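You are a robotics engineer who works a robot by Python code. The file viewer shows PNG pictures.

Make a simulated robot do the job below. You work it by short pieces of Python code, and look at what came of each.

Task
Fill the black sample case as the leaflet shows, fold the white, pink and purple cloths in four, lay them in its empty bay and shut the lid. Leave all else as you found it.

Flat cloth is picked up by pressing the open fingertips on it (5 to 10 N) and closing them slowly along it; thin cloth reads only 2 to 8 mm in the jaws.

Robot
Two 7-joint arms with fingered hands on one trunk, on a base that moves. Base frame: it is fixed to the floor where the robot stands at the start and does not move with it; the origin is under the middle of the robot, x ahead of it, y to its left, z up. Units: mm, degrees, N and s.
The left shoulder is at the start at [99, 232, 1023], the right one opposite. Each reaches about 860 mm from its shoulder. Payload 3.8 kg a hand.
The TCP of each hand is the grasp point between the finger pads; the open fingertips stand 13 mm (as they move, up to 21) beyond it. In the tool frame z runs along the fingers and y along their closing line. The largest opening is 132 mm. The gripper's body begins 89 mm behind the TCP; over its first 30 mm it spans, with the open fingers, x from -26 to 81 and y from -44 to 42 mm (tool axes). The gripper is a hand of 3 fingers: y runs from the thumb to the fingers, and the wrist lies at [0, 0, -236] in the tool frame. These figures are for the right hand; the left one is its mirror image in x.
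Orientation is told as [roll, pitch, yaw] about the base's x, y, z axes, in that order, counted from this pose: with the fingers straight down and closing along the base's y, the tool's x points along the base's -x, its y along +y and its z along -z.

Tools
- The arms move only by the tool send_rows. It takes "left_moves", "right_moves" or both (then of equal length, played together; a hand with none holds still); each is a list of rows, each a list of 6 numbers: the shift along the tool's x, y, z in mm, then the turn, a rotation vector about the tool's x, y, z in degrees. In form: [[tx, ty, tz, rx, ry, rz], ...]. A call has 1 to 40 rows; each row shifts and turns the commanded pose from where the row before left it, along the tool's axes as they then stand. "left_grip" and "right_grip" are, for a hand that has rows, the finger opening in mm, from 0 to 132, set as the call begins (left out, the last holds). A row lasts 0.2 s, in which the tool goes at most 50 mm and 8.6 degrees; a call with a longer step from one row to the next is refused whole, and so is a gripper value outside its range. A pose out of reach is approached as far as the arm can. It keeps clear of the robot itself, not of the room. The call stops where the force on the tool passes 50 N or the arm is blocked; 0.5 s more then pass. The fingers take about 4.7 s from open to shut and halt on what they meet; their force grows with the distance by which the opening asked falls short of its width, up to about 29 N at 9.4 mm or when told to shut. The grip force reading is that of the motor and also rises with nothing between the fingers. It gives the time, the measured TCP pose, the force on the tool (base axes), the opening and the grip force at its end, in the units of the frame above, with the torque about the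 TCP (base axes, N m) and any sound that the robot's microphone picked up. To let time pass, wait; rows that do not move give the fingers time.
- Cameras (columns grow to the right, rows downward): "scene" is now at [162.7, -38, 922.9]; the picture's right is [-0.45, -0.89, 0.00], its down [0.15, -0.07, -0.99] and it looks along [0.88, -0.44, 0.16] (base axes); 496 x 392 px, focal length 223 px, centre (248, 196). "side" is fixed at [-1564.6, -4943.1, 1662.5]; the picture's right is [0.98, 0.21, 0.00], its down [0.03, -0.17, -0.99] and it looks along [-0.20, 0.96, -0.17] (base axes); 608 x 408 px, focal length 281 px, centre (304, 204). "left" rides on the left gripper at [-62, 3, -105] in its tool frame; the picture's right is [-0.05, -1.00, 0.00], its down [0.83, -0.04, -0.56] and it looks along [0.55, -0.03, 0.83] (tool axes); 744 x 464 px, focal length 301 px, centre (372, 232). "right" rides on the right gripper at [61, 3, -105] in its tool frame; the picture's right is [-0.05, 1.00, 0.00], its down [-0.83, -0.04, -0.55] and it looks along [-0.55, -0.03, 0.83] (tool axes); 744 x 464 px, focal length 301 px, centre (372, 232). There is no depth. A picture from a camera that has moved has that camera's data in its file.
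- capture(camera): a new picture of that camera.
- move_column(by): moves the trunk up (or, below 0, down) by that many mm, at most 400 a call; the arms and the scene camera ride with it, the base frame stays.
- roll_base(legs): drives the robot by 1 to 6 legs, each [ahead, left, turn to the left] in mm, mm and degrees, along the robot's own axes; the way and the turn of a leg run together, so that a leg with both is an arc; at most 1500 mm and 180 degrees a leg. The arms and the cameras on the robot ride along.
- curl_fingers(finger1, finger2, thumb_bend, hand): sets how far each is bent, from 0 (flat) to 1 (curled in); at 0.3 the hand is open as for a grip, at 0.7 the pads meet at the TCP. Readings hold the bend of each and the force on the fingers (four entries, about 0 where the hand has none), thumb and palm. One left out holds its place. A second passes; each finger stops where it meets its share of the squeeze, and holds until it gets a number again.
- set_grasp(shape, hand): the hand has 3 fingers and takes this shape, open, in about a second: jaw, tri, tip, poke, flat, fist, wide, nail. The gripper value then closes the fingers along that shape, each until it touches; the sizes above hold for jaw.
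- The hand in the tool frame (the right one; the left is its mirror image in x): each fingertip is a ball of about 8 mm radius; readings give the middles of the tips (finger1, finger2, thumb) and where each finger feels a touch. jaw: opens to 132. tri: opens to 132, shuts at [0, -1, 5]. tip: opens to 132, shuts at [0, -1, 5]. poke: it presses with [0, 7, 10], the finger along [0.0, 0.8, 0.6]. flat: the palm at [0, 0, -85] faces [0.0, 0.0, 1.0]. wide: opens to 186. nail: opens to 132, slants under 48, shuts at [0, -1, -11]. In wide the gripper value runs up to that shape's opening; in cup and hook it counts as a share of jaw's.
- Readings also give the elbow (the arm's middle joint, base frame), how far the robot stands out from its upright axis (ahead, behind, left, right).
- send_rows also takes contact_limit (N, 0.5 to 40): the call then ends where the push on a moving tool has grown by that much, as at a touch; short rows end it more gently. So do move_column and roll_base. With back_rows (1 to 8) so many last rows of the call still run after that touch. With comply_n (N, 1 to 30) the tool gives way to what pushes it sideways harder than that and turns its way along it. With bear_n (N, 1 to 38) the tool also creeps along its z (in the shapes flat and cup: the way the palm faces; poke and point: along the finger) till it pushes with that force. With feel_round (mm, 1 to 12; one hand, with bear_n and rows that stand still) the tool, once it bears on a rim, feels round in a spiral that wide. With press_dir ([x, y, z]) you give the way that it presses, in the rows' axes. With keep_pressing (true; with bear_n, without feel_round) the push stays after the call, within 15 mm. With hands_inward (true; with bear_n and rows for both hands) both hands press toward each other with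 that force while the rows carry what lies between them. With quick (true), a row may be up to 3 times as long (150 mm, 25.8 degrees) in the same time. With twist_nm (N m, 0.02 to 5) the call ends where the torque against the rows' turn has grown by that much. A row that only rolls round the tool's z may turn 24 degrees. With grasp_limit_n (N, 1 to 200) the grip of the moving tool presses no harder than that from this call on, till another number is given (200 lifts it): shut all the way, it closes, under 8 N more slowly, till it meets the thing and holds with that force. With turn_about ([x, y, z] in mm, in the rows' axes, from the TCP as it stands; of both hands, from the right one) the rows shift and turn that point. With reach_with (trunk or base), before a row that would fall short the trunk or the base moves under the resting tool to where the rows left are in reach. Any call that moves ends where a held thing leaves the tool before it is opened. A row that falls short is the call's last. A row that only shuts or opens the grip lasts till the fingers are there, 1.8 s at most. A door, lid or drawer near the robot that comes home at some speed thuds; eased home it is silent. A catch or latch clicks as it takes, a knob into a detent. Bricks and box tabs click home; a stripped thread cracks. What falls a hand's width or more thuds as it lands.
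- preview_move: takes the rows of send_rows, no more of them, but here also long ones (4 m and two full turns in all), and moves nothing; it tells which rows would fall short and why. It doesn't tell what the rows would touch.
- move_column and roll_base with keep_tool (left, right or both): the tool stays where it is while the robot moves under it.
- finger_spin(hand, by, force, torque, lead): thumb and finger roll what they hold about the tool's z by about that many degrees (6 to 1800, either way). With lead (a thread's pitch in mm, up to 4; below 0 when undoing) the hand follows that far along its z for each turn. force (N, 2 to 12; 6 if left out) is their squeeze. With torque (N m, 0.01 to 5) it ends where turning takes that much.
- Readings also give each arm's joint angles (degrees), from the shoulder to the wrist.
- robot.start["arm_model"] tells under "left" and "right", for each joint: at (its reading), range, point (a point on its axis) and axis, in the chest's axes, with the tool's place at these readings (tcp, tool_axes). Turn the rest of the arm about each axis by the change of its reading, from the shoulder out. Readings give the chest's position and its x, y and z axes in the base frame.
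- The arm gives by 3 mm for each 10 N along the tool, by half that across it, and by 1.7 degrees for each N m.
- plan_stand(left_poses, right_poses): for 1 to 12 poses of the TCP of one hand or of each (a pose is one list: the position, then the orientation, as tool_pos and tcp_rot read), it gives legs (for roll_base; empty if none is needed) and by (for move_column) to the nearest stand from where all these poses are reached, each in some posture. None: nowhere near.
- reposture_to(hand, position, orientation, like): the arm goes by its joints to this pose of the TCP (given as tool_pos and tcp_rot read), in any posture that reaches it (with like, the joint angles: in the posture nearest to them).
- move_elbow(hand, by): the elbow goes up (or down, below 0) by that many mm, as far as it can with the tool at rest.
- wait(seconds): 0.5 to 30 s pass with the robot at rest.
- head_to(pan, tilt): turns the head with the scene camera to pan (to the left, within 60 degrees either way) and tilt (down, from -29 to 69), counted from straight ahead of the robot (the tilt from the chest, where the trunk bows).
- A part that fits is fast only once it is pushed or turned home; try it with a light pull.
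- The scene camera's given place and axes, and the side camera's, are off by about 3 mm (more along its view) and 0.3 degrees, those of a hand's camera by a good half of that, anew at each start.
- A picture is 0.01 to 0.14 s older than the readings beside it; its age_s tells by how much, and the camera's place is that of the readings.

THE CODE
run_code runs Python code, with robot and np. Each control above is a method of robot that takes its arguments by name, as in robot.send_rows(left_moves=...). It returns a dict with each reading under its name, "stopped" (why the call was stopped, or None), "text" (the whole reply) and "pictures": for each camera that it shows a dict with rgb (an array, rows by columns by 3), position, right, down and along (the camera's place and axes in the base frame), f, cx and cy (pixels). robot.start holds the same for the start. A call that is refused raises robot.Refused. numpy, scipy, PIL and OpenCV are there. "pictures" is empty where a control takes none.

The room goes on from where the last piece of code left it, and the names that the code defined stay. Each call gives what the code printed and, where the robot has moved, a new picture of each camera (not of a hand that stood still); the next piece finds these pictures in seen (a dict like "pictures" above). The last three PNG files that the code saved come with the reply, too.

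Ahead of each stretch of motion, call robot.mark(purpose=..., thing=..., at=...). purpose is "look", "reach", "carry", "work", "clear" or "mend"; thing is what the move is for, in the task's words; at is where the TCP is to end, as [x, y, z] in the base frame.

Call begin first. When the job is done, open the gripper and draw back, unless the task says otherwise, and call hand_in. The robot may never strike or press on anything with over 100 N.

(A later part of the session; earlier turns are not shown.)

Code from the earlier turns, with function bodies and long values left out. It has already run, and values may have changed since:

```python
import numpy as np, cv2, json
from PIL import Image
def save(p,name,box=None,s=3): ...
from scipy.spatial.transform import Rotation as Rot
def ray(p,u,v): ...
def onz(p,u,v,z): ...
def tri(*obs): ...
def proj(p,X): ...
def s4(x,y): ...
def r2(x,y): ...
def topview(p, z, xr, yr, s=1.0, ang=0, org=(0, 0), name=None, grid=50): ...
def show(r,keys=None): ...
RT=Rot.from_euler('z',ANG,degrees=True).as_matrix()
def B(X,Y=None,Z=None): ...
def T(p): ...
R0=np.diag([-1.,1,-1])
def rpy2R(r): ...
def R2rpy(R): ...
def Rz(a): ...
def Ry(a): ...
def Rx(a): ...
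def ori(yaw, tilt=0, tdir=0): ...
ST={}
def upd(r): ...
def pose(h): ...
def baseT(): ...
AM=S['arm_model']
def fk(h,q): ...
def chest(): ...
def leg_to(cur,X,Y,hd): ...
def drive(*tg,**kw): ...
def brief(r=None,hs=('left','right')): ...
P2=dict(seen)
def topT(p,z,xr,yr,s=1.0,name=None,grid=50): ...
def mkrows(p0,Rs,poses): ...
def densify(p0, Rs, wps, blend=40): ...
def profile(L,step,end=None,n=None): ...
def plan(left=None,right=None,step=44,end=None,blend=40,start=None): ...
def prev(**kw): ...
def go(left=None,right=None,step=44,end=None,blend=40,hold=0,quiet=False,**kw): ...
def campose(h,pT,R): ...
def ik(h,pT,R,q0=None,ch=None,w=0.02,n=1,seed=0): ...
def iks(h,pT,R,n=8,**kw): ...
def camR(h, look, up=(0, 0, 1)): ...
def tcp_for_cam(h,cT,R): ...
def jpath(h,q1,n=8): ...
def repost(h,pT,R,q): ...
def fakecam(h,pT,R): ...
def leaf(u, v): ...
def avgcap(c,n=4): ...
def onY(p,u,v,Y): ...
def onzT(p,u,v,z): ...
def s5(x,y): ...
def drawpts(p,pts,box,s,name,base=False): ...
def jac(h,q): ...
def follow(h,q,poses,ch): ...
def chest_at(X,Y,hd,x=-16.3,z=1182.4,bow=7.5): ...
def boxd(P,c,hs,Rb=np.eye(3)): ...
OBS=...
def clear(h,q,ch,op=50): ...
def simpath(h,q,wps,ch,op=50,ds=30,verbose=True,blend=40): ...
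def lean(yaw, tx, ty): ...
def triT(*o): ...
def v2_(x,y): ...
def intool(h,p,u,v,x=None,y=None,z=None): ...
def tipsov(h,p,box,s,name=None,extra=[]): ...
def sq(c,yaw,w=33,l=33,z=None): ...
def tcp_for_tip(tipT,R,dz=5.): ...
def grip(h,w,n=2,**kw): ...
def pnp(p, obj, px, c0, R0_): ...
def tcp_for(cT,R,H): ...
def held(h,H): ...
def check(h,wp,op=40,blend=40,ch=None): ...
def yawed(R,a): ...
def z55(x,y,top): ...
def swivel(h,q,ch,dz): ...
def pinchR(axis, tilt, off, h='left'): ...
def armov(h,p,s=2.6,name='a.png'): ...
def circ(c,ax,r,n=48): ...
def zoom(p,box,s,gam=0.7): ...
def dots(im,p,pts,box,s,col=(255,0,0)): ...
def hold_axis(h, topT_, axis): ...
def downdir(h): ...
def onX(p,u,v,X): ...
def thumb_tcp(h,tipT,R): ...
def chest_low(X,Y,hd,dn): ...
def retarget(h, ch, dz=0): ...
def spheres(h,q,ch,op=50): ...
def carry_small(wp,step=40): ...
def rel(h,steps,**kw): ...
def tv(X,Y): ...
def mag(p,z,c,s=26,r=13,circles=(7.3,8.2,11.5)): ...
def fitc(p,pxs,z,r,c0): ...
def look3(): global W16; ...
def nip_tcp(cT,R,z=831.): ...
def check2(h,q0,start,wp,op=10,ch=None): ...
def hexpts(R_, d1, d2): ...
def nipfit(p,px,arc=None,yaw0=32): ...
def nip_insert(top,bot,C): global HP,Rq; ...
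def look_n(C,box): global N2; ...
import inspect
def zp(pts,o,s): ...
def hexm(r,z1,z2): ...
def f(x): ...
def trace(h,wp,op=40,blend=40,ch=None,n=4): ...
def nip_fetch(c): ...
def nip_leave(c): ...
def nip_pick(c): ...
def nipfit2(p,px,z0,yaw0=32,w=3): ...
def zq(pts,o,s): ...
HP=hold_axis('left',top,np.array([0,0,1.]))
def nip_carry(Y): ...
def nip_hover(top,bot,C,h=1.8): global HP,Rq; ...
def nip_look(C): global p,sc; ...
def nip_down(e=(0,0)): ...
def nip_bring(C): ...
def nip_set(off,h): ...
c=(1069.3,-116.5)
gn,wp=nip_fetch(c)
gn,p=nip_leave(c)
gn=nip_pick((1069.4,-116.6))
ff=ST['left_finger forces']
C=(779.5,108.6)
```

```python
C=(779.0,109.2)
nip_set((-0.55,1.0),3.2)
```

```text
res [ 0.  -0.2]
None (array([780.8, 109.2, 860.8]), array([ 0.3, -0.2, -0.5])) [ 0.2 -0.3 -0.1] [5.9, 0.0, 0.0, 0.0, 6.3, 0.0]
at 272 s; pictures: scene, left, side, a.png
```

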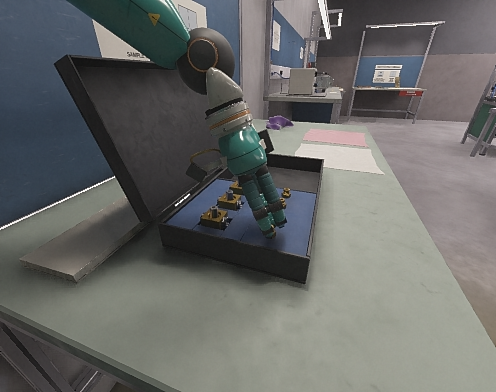

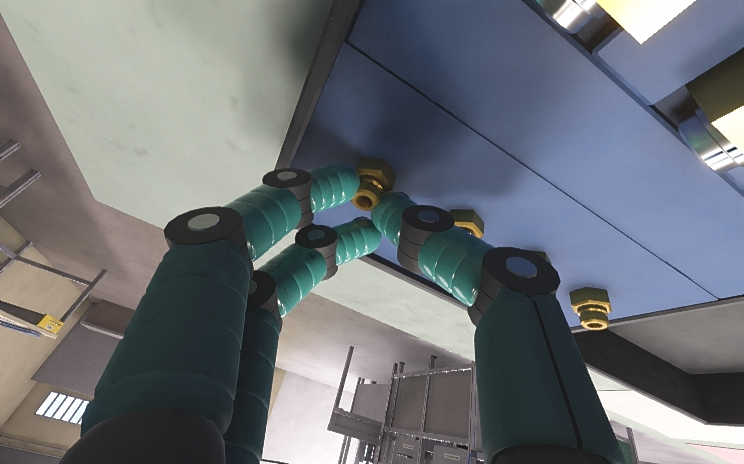

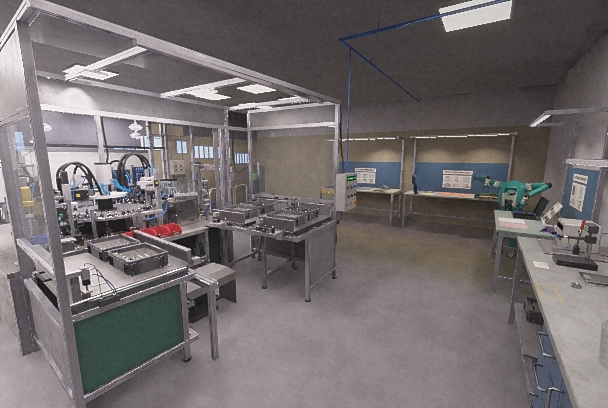

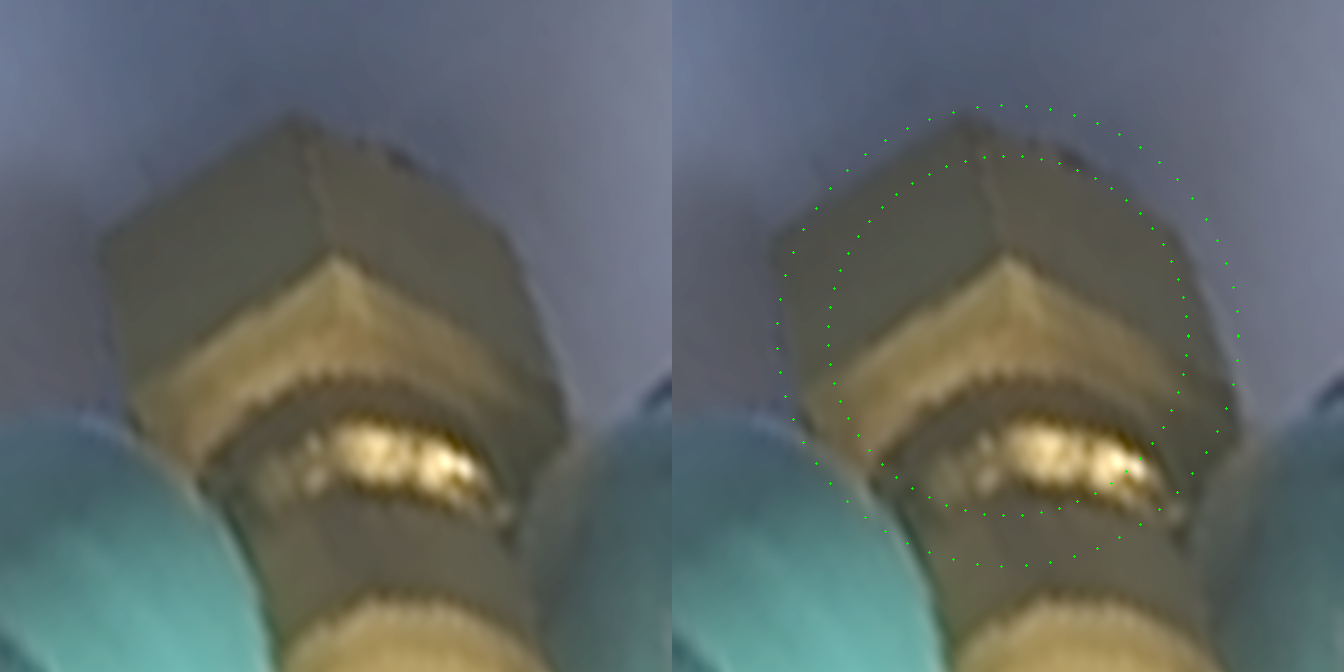

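```python
im=topT(P2,808,(470,1300),(-1200,200),0.9,'a.png',100)
Image.fromarray(P2['rgb']).resize((992,784),Image.BICUBIC).save('b.png')
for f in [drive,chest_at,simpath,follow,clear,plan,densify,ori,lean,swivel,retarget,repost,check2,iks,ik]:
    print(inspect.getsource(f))
print(OBS)
print(baseT(),T(chest()[0]),ST['right_joint angles'],T(pose('right')[0]),T(ST['right_elbow']))
```

```text
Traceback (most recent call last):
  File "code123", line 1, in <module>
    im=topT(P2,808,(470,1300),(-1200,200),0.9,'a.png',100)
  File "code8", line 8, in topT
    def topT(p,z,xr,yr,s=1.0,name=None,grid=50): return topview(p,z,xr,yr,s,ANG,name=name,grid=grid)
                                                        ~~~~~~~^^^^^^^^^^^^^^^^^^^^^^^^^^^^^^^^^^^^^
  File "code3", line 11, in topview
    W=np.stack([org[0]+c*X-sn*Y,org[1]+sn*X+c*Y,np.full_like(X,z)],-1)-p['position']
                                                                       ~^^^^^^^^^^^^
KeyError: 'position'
at 272 s; pictures: none, as the robot has not moved
```

```python
print(P2.keys())
q2=P2['scene']
im=topT(q2,808,(470,1300),(-1200,200),0.9,'a.png',100)
Image.fromarray(q2['rgb']).resize((992,784),Image.BICUBIC).save('b.png')
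print(OBS)
print(baseT(),T(chest()[0]),ST['right_joint angles'],T(pose('right')[0]),T(ST['right_elbow']))
```

```text
dict_keys(['scene', 'right', 'left', 'side'])
{'lid': (array([1021.,  -70.,  972.]), array([ 15., 220., 123.]), array([[ 0.9,  0. ,  0.3],
       [ 0. ,  1. ,  0. ],
       [-0.3,  0. ,  0.9]])), 'tab': (array([1067.,  -68., 1101.]), array([ 5., 32., 16.]), array([[ 0.9,  0. ,  0.3],
       [ 0. ,  1. ,  0. ],
       [-0.3,  0. ,  0.9]])), 'wall': (array([1465.,    0., 1000.]), array([ 100., 3000., 1500.]), array([[1., 0., 0.],
       [0., 1., 0.],
       [0., 0., 1.]])), 'post': (array([1315.,  292., 1200.]), array([  28.,   24., 1200.]), array([[1., 0., 0.],
       [0., 1., 0.],
       [0., 0., 1.]])), 'panel': (array([1320., -430., 1100.]), array([ 20., 720., 320.]), array([[1., 0., 0.],
       [0., 1., 0.],
       [0., 0., 1.]])), 'leaflet': (array([1110., -400.,  940.]), array([100., 215., 133.]), array([[1., 0., 0.],
       [0., 1., 0.],
       [0., 0., 1.]]))}
[ 725.2  574.9 -111. ] [ 731.9  591.2 1183.2] [104.4, 83.9, -77.8, 120.1, -77.0, 85.4, 118.9] [ 342.2  286.9 1089.8] [ 197.9  576.8 1309.1]
at 272 s; pictures: a.png, b.png
```

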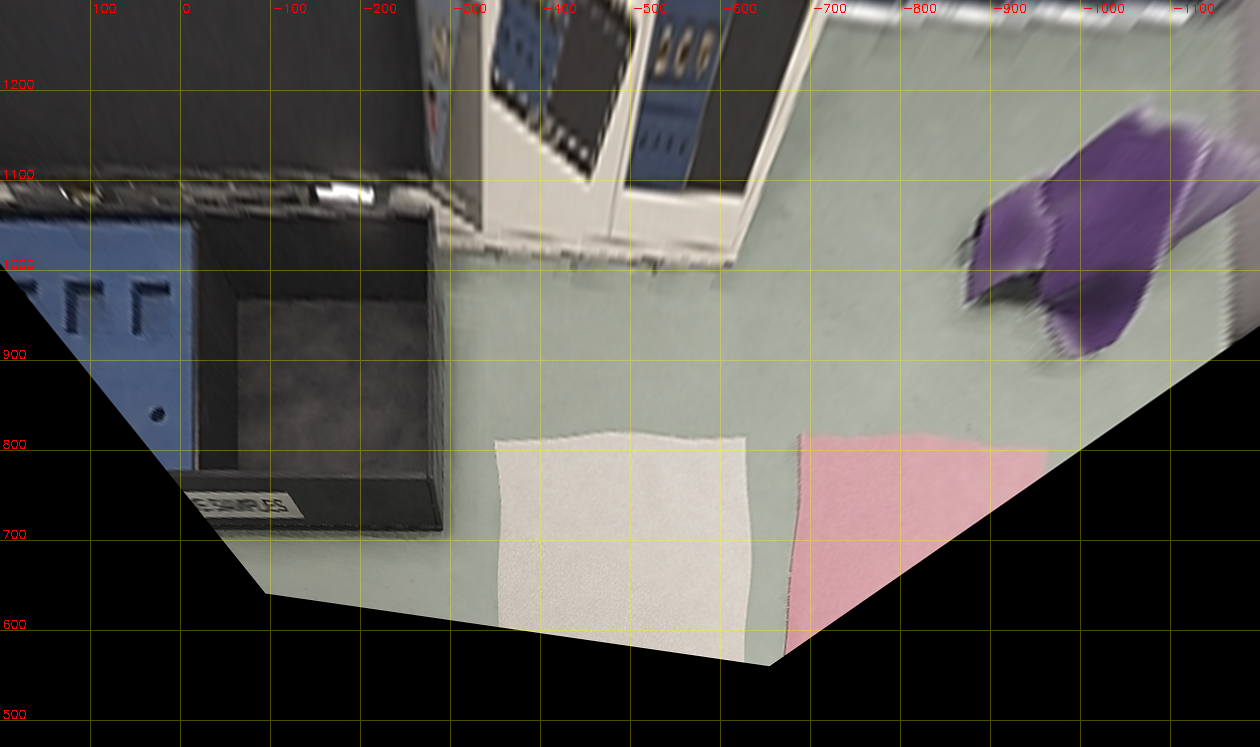

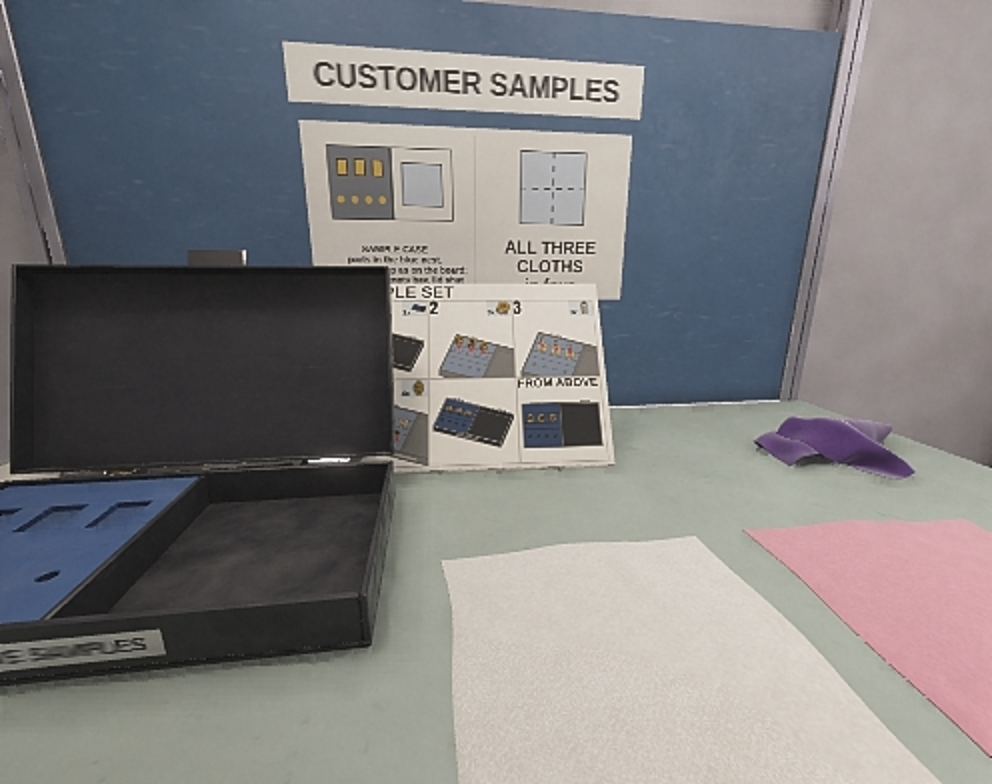

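```python
print(ST['right_opening'],ST['right_fingertips'],ST['right_shape'],Rot.from_matrix(RT.T@pose('right')[1]@R0.T).as_euler('xyz',degrees=True))
ch=chest_at(235,-570,0)
for h in('left','right'): print(T(ch[0]+ch[1]@jac(h,ST[h+'_joint angles'])[3][1]))
print(np.array(AM['right']['range']).T)
```

```text
131.8 [[11.5, 74.9, 5.0], [-11.8, 74.3, 5.2], [0.6, -74.8, 4.5]] jaw [ -5.2  -8.5 -80.5]
[ 261.4 -333.3 1197. ]
[ 261.3 -805.4 1201.4]
[[ -66.  -23. -147.    2. -164. -115. -172.]
 [ 170.  147.  147.  144.  164.  115.  172.]]
at 272 s; pictures: none, as the robot has not moved
```

```python
def gap(qL,qR,ch,op=40):
    A,ra,na=spheres('left',qL,ch,op);Bq,rb,nb=spheres('right',qR,ch,op)
    d=np.linalg.norm(A[:,None]-Bq[None],axis=2)-ra[:,None]-rb[None];i,j=np.unravel_index(d.argmin(),d.shape);return round(float(d[i,j])),na[i],nb[j]
OBS['table']=(np.array([890.,-421.,790.]),np.array([395.,743.,10.]),np.eye(3))
def sim2(qL,qR,ch,segs,op=40,verbose=True):
    q={'left':np.array(qL,float),'right':np.array(qR,float)};worst=[]
    for L_,R_ in segs:
        fs={}
        for h,w in(('left',L_),('right',R_)):
            P,Q,_,_=jac(h,q[h]);p0=ch[0]+ch[1]@P;Q=ch[1]@Q
            fs[h]=densify(p0,Q,w if w else [(T(p0),Q)])
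        n=int(max(f[1] for f in fs.values())/25)+2;o={}
        for h in q: o[h]=follow(h,q[h],[fs[h][0](u*fs[h][1]) for u in np.linspace(0,1,n)[1:]],ch);q[h]=o[h][-1][0]
        g=min(gap(a[0],b[0],ch,op) for a,b in zip(o['left'],o['right']))
        s='gap %s'%(g,)
        for h in q:
            rg=np.array(AM[h]['range']);mg=min(np.min(np.minimum(a[0]-rg[:,0],rg[:,1]-a[0])) for a in o[h]);err=max(a[1] for a in o[h]);cl=min(clear(h,a[0],ch,op) for a in o[h])
            s+='\n   %s err %.0f mg %.0f %s q %s elb %s'%(h[0],err,mg,cl,q[h].round().astype(int),T(ch[0]+ch[1]@jac(h,q[h])[3][3]).round().astype(int))
        if verbose: print(s)
    return q['left'],q['right']
p0=T(pose('left')[0])
wpL=[(p0+(0,0,30),pose('left')[1],15),((835,150,1040),ori(-30))]
qL,qR=sim2(ST['left_joint angles'],ST['right_joint angles'],chest(),[(wpL,None)])
ch=chest_at(222,-520,-20)
for h,q in(('left',qL),('right',qR)):print(h,T(ch[0]+ch[1]@jac(h,q)[0]))
O=ori(0)
segs=[([((800,-488,900),O),((800,-488,822),O)],[((545,-488,900),O),((545,-488,822),O)]),
([((800,-470,990),O)],[((545,-470,990),O)]),
([((800,-650,825),lean(0,0,-30))],[((545,-650,825),lean(0,0,-30))]),
([((672,-520,900),lean(90,0,0)),((672,-520,822),lean(90,0,0))],[((672,-640,900),lean(90,0,0)),((672,-640,822),lean(90,0,0))]),
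([((672,-520,1040),lean(90,0,0))],[((672,-640,1040),lean(90,0,0))])]
qL2,qR2=sim2(qL,qR,ch,segs)
ch2=chest_at(232,-170,0)
for h,q in(('left',qL2),('right',qR2)):print(h,T(ch2[0]+ch2[1]@jac(h,q)[0]))
sim2(qL2,qR2,ch2,[([((900,-110,990),lean(90,-15,0))],[((900,-230,990),lean(90,-15,0))]),([((790,-110,830),lean(90,-30,0))],[((790,-230,830),lean(90,-30,0))])]);
```

```text
gap (416, 'fing', 'fing')
   l err 0 mg 19 (62, 'lid', 'fore') q [115  84 -99 125 -71  78  49] elb [1118  231 1330]
   r err 0 mg 24 (301, 'table', 'fing') q [104  84 -78 120 -77  85 119] elb [ 197  577 1310]
left [ 645.2 -403.5 1036.6]
right [ 516.9 -898.8 1086.4]
gap (140, 'fore', 'fore')
   l err 0 mg 21 (9, 'table', 'fing') q [  89   50 -100   76  -80   62  -28] elb [ 649 -267 1192]
   r err 0 mg 0 (9, 'table', 'fing') q [ 115    1 -111   89  -75   49  172] elb [ 485 -712 1247]
gap (126, 'upper', 'fore')
   l err 0 mg 37 (33, 'table', 'fing') q [103  61 -96  84 -73  78 -30] elb [ 631 -229 1281]
   r err 0 mg 0 (33, 'table', 'fing') q [128  12 -95  93 -61  64 167] elb [ 459 -732 1343]
gap (95, 'fore', 'fore')
   l err 47 mg 11 (19, 'table', 'fing') q [  92   -1 -105   13  -81   93  -38] elb [ 560 -520 1127]
   r err 0 mg 5 (-1, 'table', 'fing') q [  91   46 -106  107  -73   33  133] elb [ 402 -973 1195]
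gap (38, 'fore', 'fore')
   l err 0 mg 23 (9, 'table', 'fing') q [  96   51 -108  104  -90   56   91] elb [ 648 -272 1224]
   r err 0 mg 38 (3, 'table', 'fing') q [  97   18 -100   72  -81   64   51] elb [ 480 -831 1185]
gap (46, 'fore', 'fore')
   l err 0 mg 34 (33, 'table', 'fing') q [116  63 -97 108 -68  76  84] elb [ 613 -233 1335]
   r err 0 mg 33 (33, 'table', 'fing') q [115  28 -90  77 -67  82  49] elb [ 457 -846 1307]
left [ 654.9  -16.1 1040. ]
right [ 695.9 -128.9 1040. ]
gap (44, 'fore', 'fore')
   l err 0 mg 35 (72, 'lid', 'fing') q [105  22 -95  37 -77  72  37] elb [ 579   36 1238]
   r err 0 mg 34 (66, 'leaflet', 'fing') q [105  22 -95  37 -77  72  37] elb [ 579 -376 1238]
gap (46, 'fore', 'fore')
   l err 0 mg 34 (4, 'table', 'fing') q [ 100   32 -113   91 -121   49  100] elb [ 579  107 1218]
   r err 0 mg 34 (4, 'table', 'fing') q [ 100   32 -113   91 -121   49  100] elb [ 579 -447 1219]
at 272 s; pictures: none, as the robot has not moved
```

```python
for st in [(228,-480,-10),(225,-500,-15)]:
    print(st)
    ch=chest_at(*st);Yc=-488
    segs=[([((800,Yc,900),ori(0)),((800,Yc,822),ori(0))],[((530,-640,960),ori(100)),((545,Yc,900),ori(180)),((545,Yc,822),ori(180))]),
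    ([((800,Yc-70,965),ori(0))],[((545,Yc-70,965),ori(180))]),
    ([((800,Yc+100,826),lean(0,0,20))],[((545,Yc+100,826),lean(180,0,20))]),
    ([((672,Yc+110,900),lean(90,0,0)),((672,Yc+110,822),lean(90,0,0))],[((672,Yc,900),lean(90,0,0)),((672,Yc,822),lean(90,0,0))]),
    ([((672,Yc+110,1020),lean(90,0,0))],[((672,Yc,1020),lean(90,0,0))])]
    qL2,qR2=sim2(qL,qR,ch,segs)
```

```text
(228, -480, -10)
gap (118, 'fore', 'fore')
   l err 0 mg 20 (9, 'table', 'fing') q [ 91  28 -97  56 -79  68 -35] elb [ 616 -278 1166]
   r err 0 mg 15 (9, 'table', 'fing') q [  90   22  -92  104 -101   72    3] elb [ 529 -771 1154]
gap (116, 'fore', 'fore')
   l err 0 mg 33 (29, 'table', 'fing') q [104  22 -91  48 -72  82 -35] elb [ 607 -332 1234]
   r err 0 mg 25 (29, 'table', 'fing') q [100  41 -81 119 -85  81  -2] elb [ 504 -851 1248]
gap (104, 'fore', 'fore')
   l err 0 mg 37 (4, 'table', 'fing') q [ 79  54 -87  75 -71  54 -51] elb [ 591 -125 1160]
   r err 0 mg 12 (4, 'table', 'fing') q [100 -11 -95  67 -88  89  -2] elb [ 505 -583 1156]
gap (17, 'fore', 'fore')
   l err 0 mg 34 (7, 'table', 'fing') q [  92   55 -105  106  -93   58   79] elb [ 597 -136 1217]
   r err 0 mg 14 (7, 'table', 'fing') q [ 92  16 -91  74 -91  71  67] elb [ 534 -735 1155]
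gap (36, 'fore', 'fore')
   l err 0 mg 32 (34, 'table', 'fing') q [111  66 -95 111 -72  76  73] elb [ 560 -108 1317]
   r err 0 mg 28 (34, 'table', 'fing') q [108  24 -80  79 -77  87  67] elb [ 528 -750 1267]
(225, -500, -15)
gap (129, 'fore', 'fore')
   l err 0 mg 20 (9, 'table', 'fing') q [ 90  39 -98  67 -80  65 -31] elb [ 635 -270 1179]
   r err 0 mg 18 (9, 'table', 'fing') q [ 92  14 -92  97 -99  73  -2] elb [ 508 -770 1152]
gap (132, 'fore', 'fore')
   l err 0 mg 36 (29, 'table', 'fing') q [103  35 -93  62 -72  79 -30] elb [ 630 -317 1248]
   r err 0 mg 32 (29, 'table', 'fing') q [102  32 -81 112 -85  81  -5] elb [ 489 -849 1243]
gap (107, 'upper', 'fore')
   l err 0 mg 40 (4, 'table', 'fing') q [ 77  64 -89  81 -70  51 -51] elb [ 597 -126 1173]
   r err 0 mg 3 (4, 'table', 'fing') q [102 -20 -94  56 -88  89  -9] elb [ 468 -578 1150]
gap (17, 'fore', 'fore')
   l err 0 mg 29 (7, 'table', 'fing') q [  90   65 -105  111  -95   57   81] elb [ 602 -137 1221]
   r err 0 mg 4 (8, 'table', 'fing') q [ 94   6 -91  63 -89  72  61] elb [ 509 -721 1150]
gap (36, 'fore', 'fore')
   l err 0 mg 27 (34, 'table', 'fing') q [110  76 -96 116 -73  77  73] elb [ 561 -106 1314]
   r err 0 mg 28 (34, 'table', 'fing') q [111  14 -79  69 -77  87  62] elb [ 508 -738 1263]
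at 272 s; pictures: none, as the robot has not moved
```

```python
robot.mark(purpose="clear",thing="nipple",at=list(B(np.array([835,150,1040.]))))
r=upd(robot.send_rows(left_moves=[[0.]*6]*2,left_grip=22))
p0=T(pose('left')[0])
wpL=[(p0+(0,0,30),pose('left')[1],15),((835,150,1040),ori(-30))]
r=go(left=wpL)
print(ST['left_opening'],ST['left_fingertips'])
sc=avgcap('scene',8);Image.fromarray(zoom(sc,(150,140,340,290),5,0.8)).save('a.png')
```

```text
t 276.3 stopped None [("left joints allow a turn about the tool's z of", [220.0, -120.0]), ('stops so far', 1)]
left T [ 834.8  150.5 1039.7] rpyT [ -0.2  -0.1 -29.7] F [ 0.7  0.3 -0.5] open 21.7 gf 0.0 ff [0.0, 0.0, 0.1, 0.0, 0.0, 0.0] q [114.9, 84.1, -99.0, 124.7, -71.1, 77.7, 50.0] elb [1117.9  231.9 1330. ]
21.7 [[-12.4, 19.2, 4.0], [11.6, 18.8, 4.7], [0.1, -19.7, 3.6]]
at 276 s; pictures: scene, left, side, a.png
```

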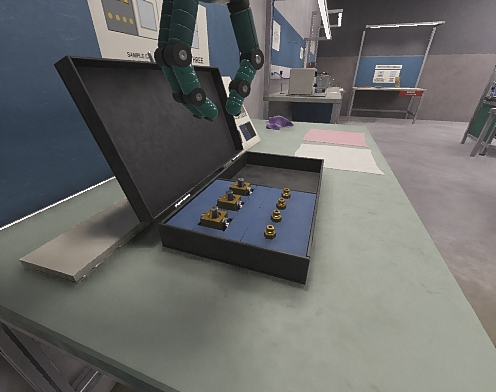

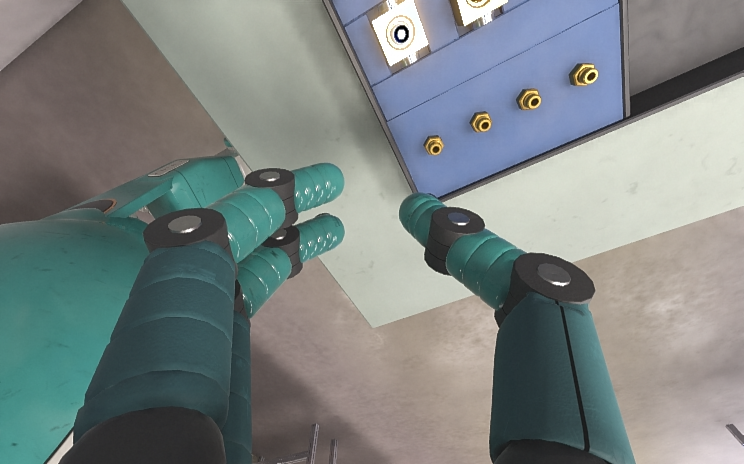

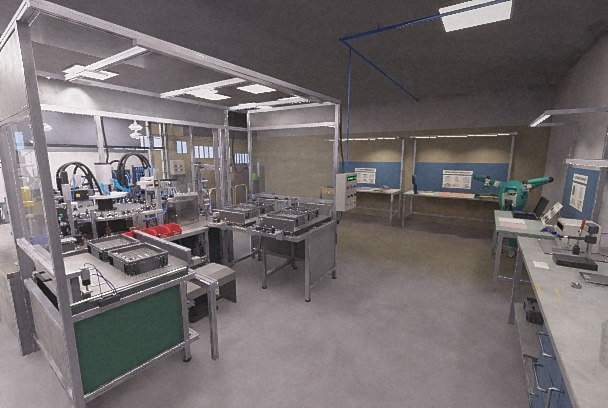

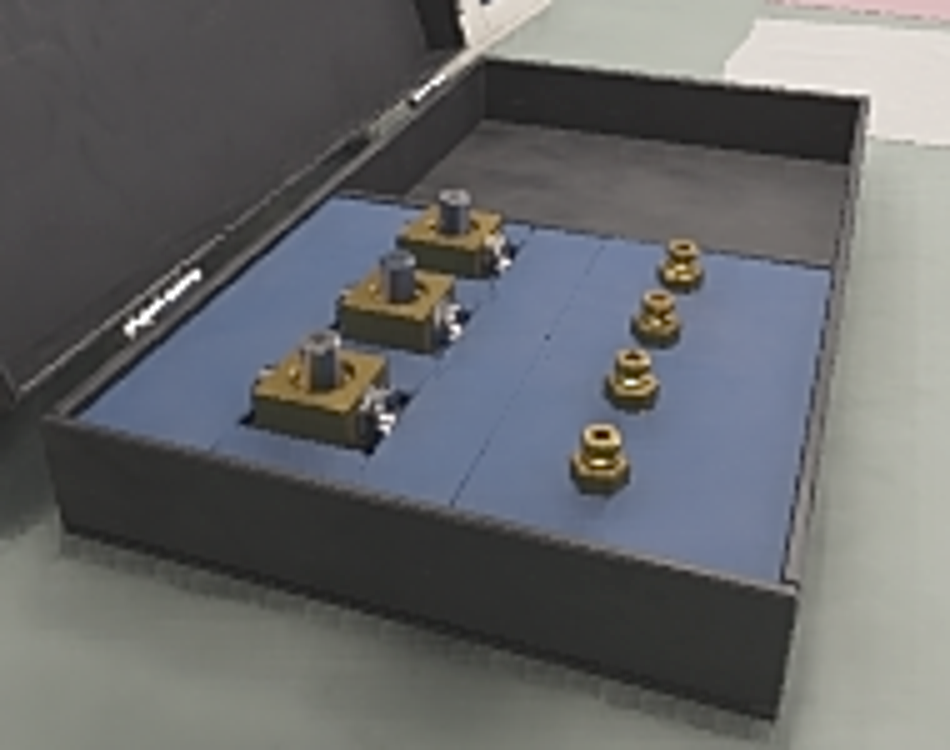

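```python
robot.mark(purpose="reach",thing="white cloth",at=list(B(np.array([800,-488,822.]))))
r=drive((560,690,-60),(205,450,-15),(224,-480,-10))
r=upd(robot.head_to(pan=8,tilt=38))
brief(r)
sc=avgcap('scene',6)
im=topT(sc,808,(470,1150),(-1100,0),1.1,'a.png',50)
```

```text
stopped None base [ 227.5 -481.4  -10.5] stands out [460.0, 280.0, 560.0, 560.0]
t 292.1 stopped None [('stops so far', 1)]
left T [ 623.4 -294.2 1040.2] rpyT [-0.1  0.  71. ] F [-0.   0.6  0. ] open 21.7 gf 0.2 ff [0.0, 0.1, 0.0, 0.0, 0.1, 0.1] q [114.9, 84.1, -99.0, 124.6, -71.0, 77.7, 50.1] elb [ 492.   -30.  1330.2]
right T [ 580.5 -802.9 1089.8] rpyT [-5.2 -8.5 20.2] F [ 0.1 -0.2 -0.5] open 131.8 gf 0.1 ff [0.1, 0.0, 0.1, 0.0, 0.0, 0.1] q [104.2, 83.7, -77.9, 120.0, -77.1, 85.3, 118.8] elb [ 322.2 -999.1 1309.9]
at 292 s; pictures: scene, right, left, side, a.png
```

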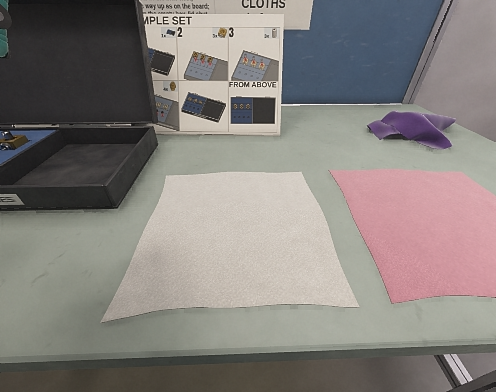

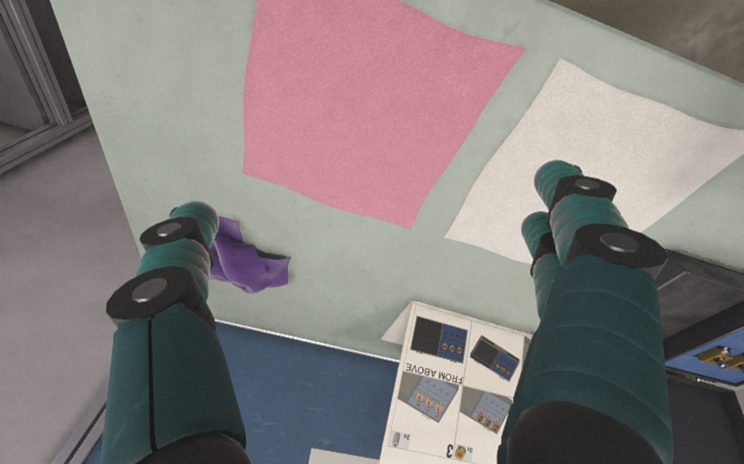

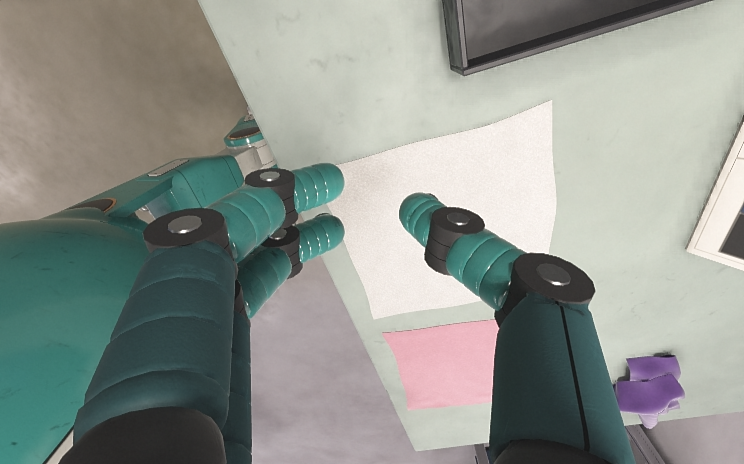

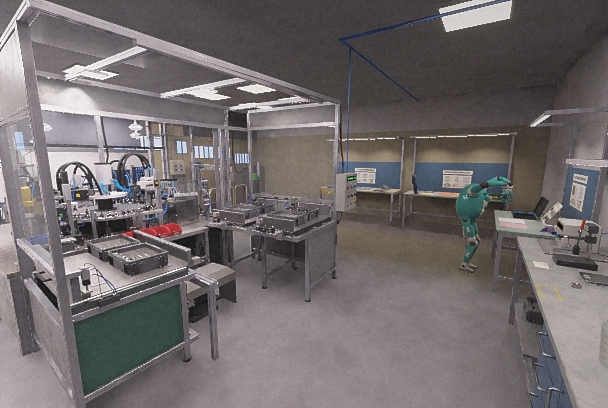

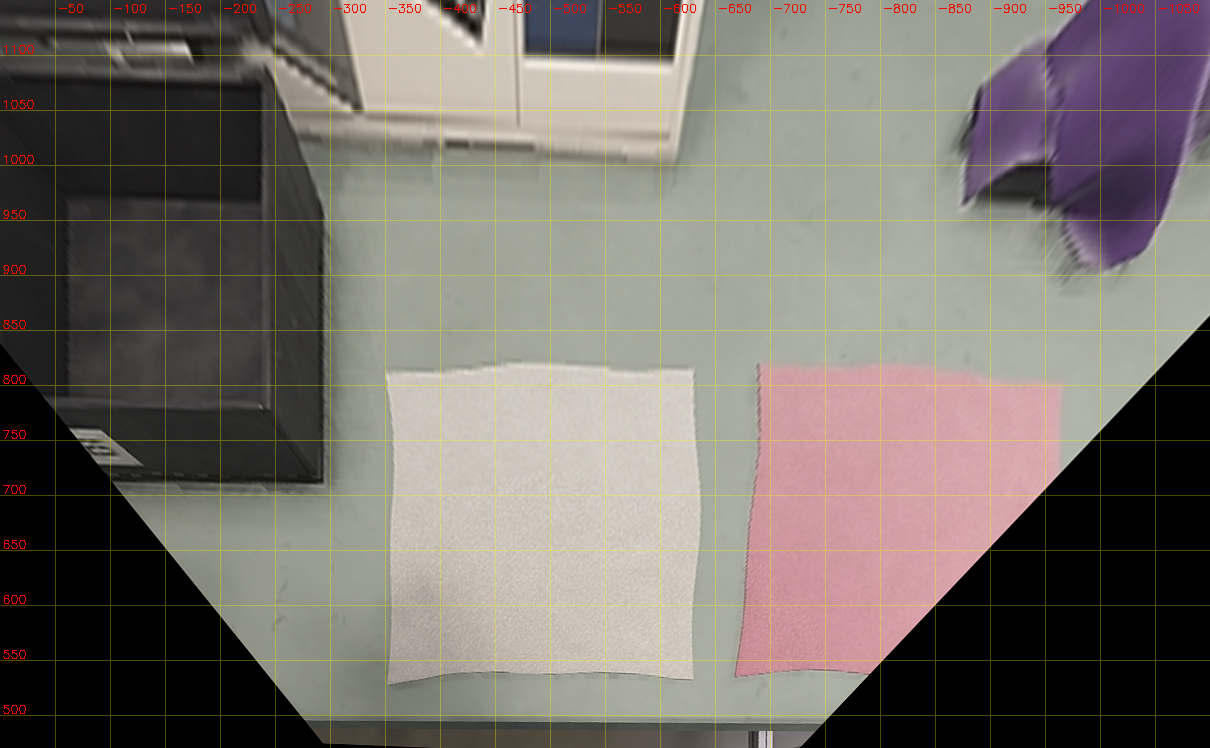

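```python
pl=avgcap('left',4);pr=avgcap('right',4)
a=topT(pl,808,(480,1200),(-1180,-280),0.8,None,50);b=topT(pr,808,(480,1200),(-1180,-280),0.8,None,50)
Image.fromarray(np.hstack([a,b])).save('a.png')
Yc=-491
wl=[((780,Yc+10,900),ori(0),40),((796,Yc,845),ori(0))]
wr=[((560,-650,980),ori(100),80),((560,Yc-10,895),ori(180),40),((560,Yc,845),ori(180))]
sim2(ST['left_joint angles'],ST['right_joint angles'],chest(),[(wl,wr)])
m=plan(wl,wr);print(len(m['left_moves']));print(robot.preview_move(**m)['text'][:600])
Image.fromarray(np.hstack([zoom(pr,(180,190,320,320),5,0.8),zoom(pl,(590,320,730,450),5,0.8)])).save('b.png')
PUR0=dict(sc=sc,pl=pl,pr=pr)
```

```text
gap (110, 'fore', 'fore')
   l err 0 mg 20 (32, 'table', 'fing') q [ 92  29 -96  59 -78  69 -34] elb [ 616 -274 1181]
   r err 0 mg 21 (32, 'table', 'fing') q [ 91  23 -89 103 -98  74  -1] elb [ 525 -776 1166]
24
every row is in reach
left fingertips at the last pose, as now bent (base frame): [[584.0, -732.0, 841.0], [561.0, -723.0, 840.0], [559.0, -764.0, 842.0]]
right fingertips at the last pose, as now bent (base frame): [[329.0, -733.0, 840.0], [307.0, -725.0, 840.0], [372.0, -590.0, 841.0]]
at 292 s; pictures: scene, side, a.png, b.png
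```

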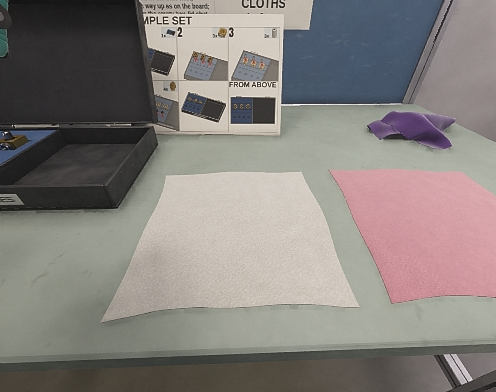

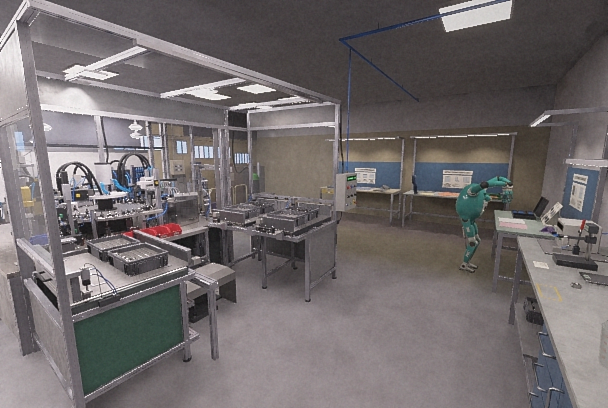

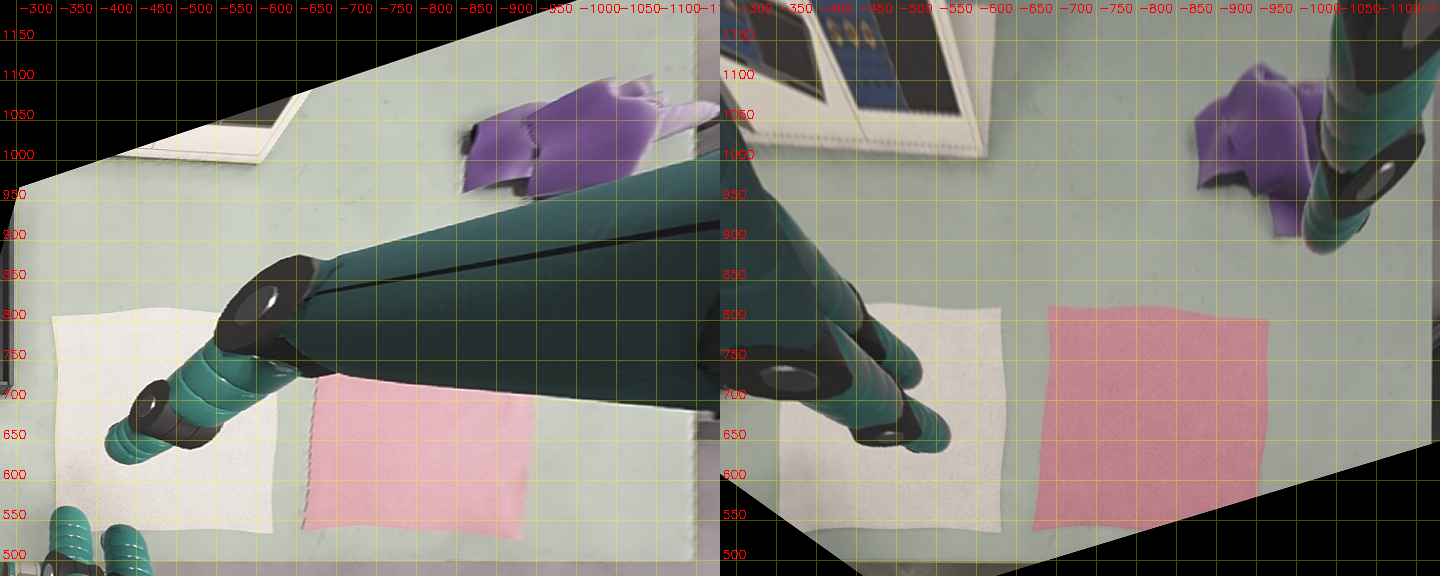

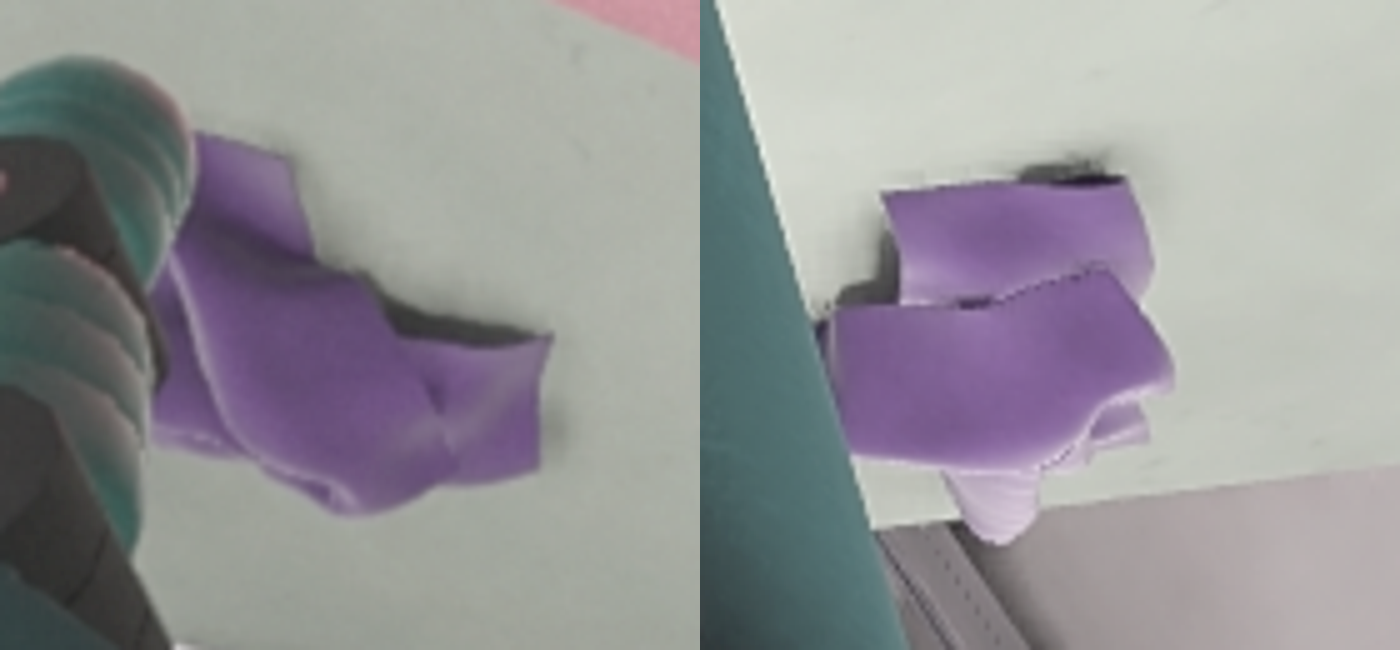

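```python
wl=[((780,-478,900),ori(0),40),((793,-487,850),ori(0))]
wr=[((560,-650,980),ori(100),80),((560,-502,900),ori(180),40),((560,-492,850),ori(180))]
robot.mark(purpose="reach",thing="white cloth",at=list(B(np.array([793,-487,822.]))))
r=go(left=wl,right=wr,left_grip=56,right_grip=56,grasp_limit_n=200)
print(ST['left_fingertips'],ST['right_fingertips'])
pl=avgcap('left',4);pr=avgcap('right',4)
a=topT(pl,808,(500,860),(-680,-300),1.8,None,50);b=topT(pr,808,(500,860),(-680,-300),1.8,None,50)
Image.fromarray(np.hstack([a,b])).save('a.png')
```

```text
t 297.3 stopped None [("left joints allow a turn about the tool's z of", [140.0, -210.0]), ("right joints allow a turn about the tool's z of", [190.0, -170.0]), ('stops so far', 1)]
left T [ 793.9 -486.3  851. ] rpyT [ 0.2 -0.2  0.2] F [-0.6  1.  -0.6] open 55.2 gf 0.0 ff [0.1, 0.0, 0.1, 0.1, 0.0, 0.0] q [92.6, 31.0, -95.3, 61.2, -79.1, 69.8, -32.4] elb [ 616.1 -266.  1185. ]
right T [ 560.4 -492.2  849.9] rpyT [   0.1    0.  -180. ] F [ 0.7 -0.5 -0.6] open 55.8 gf 0.0 ff [0.0, 0.0, 0.1, 0.0, 0.0, 0.1] q [91.0, 23.4, -88.6, 103.0, -97.9, 75.3, -1.3] elb [ 525.  -777.8 1166. ]
[[-12.1, 35.6, 5.9], [12.1, 35.8, 5.6], [0.0, -37.1, 4.2]] [[11.7, 35.5, 4.8], [-13.0, 34.9, 5.1], [0.5, -37.3, 4.5]]
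at 297 s; pictures: scene, right, left, side, a.png
```

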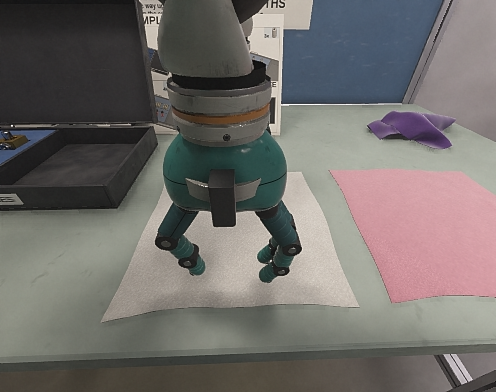

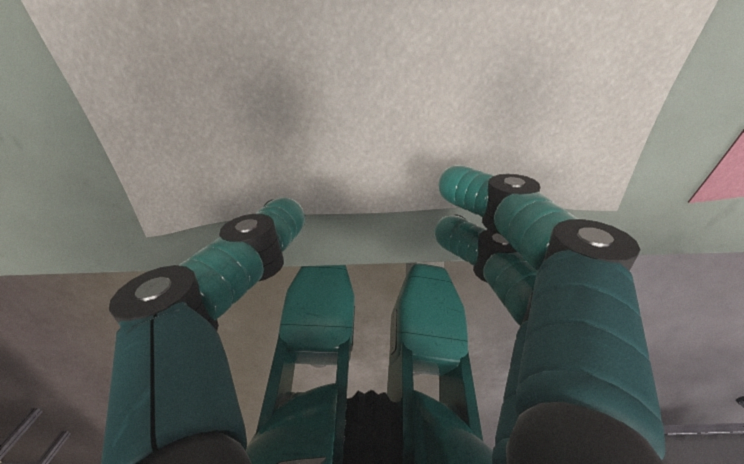

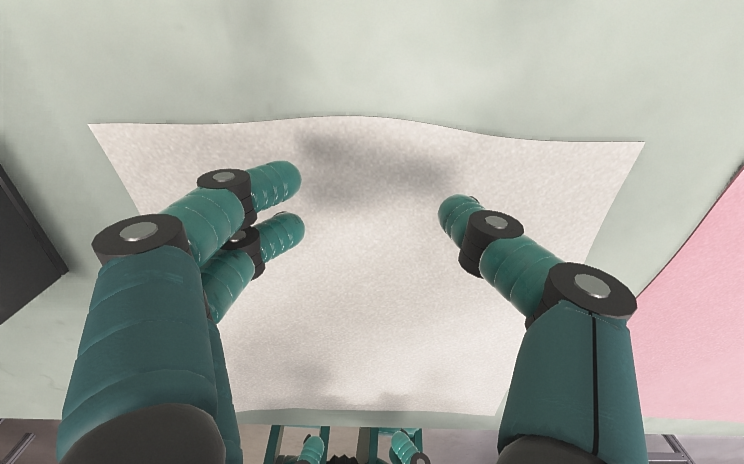

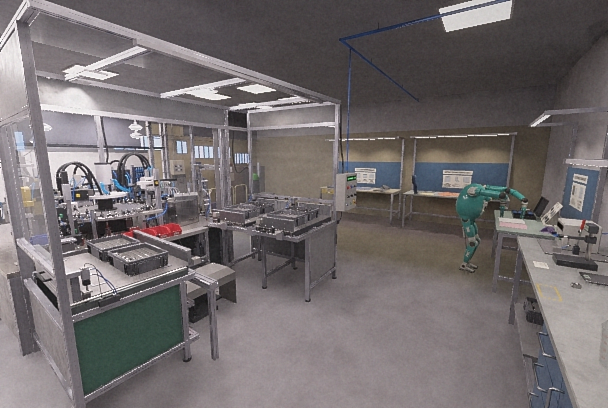

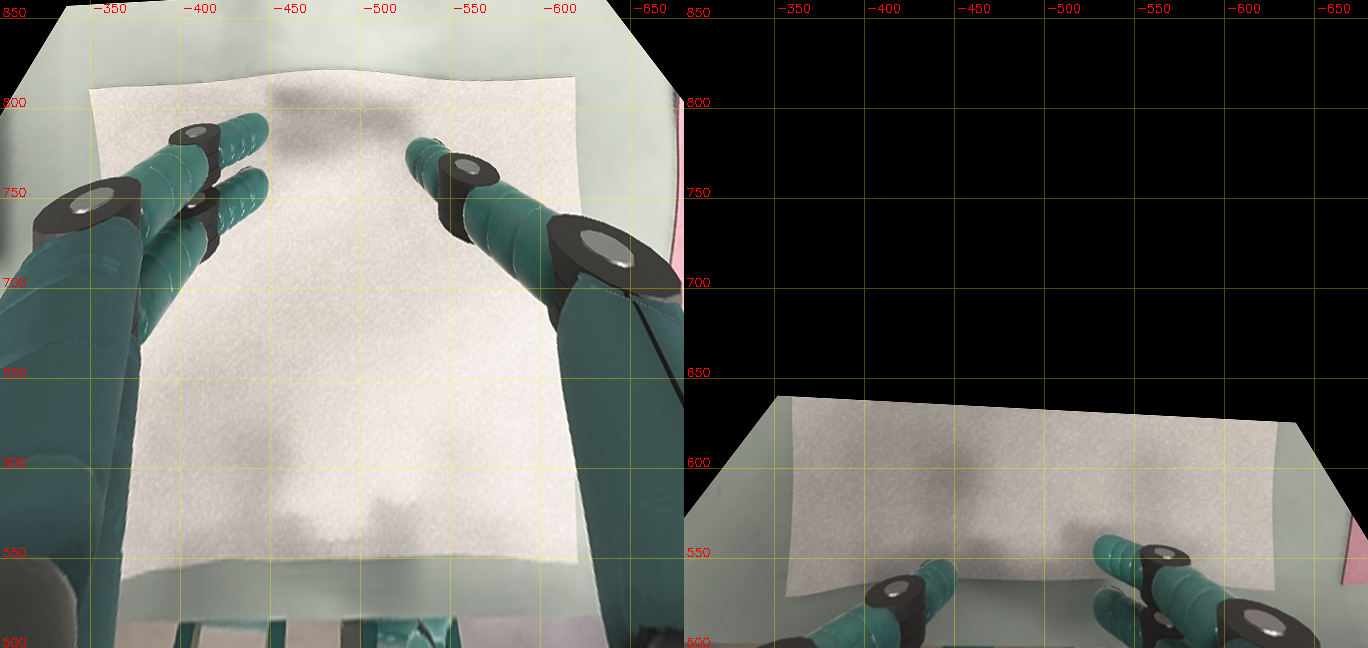

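```python
Z=[[0.]*6]
def both(n,**kw):
    r=upd(robot.send_rows(left_moves=Z*n,right_moves=Z*n,**kw));return r
def st2():
    for h in('left','right'): print(h,T(pose(h)[0]),'F',T(ST[h+'_ft_force']),'open',ST[h+'_opening'],'gf',ST[h+'_gripper_force'],'ff',ST[h+'_finger forces'])
r=go(left=[((796,-483.5,826),ori(0))],right=[((561,-492,826),ori(180))],step=14,quiet=True)
robot.mark(purpose="work",thing="white cloth",at=list(B(np.array([796,-483.5,818.]))))
r=both(5,bear_n=8);print(r['stopped']);st2()
r=both(12,bear_n=8,left_grip=0,right_grip=0);print(r['stopped']);st2()
print(ST['left_fingertips'],ST['right_fingertips'])
```

```text
None
left [ 795.9 -483.9  813.4] F [-1.6  2.2 11.7] open 56.1 gf 0.1 ff [0.1, 0.1, 0.0, 0.0, 0.1, 0.0]
right [ 560.8 -491.6  815.5] F [ 2.  -0.8 10.8] open 56.1 gf 0.0 ff [0.0, 0.0, 0.0, 0.0, 0.0, 0.0]
None
left [ 795.5 -484.9  813.5] F [-2.6  1.  10. ] open 0.0 gf 29.0 ff [0.0, 0.0, 0.1, 0.0, 0.0, 0.1]
right [ 560.6 -491.3  814.4] F [1.9 0.4 6.1] open 9.9 gf 28.9 ff [0.1, 0.1, 0.1, 0.1, 0.1, 0.1]
[[-11.7, 11.7, 3.4], [12.2, 12.3, 5.5], [-0.5, -1.3, 3.2]] [[11.8, 20.2, 4.3], [-11.6, 21.8, 2.9], [0.6, 6.3, -1.2]]
at 306 s; pictures: scene, right, left, side
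```

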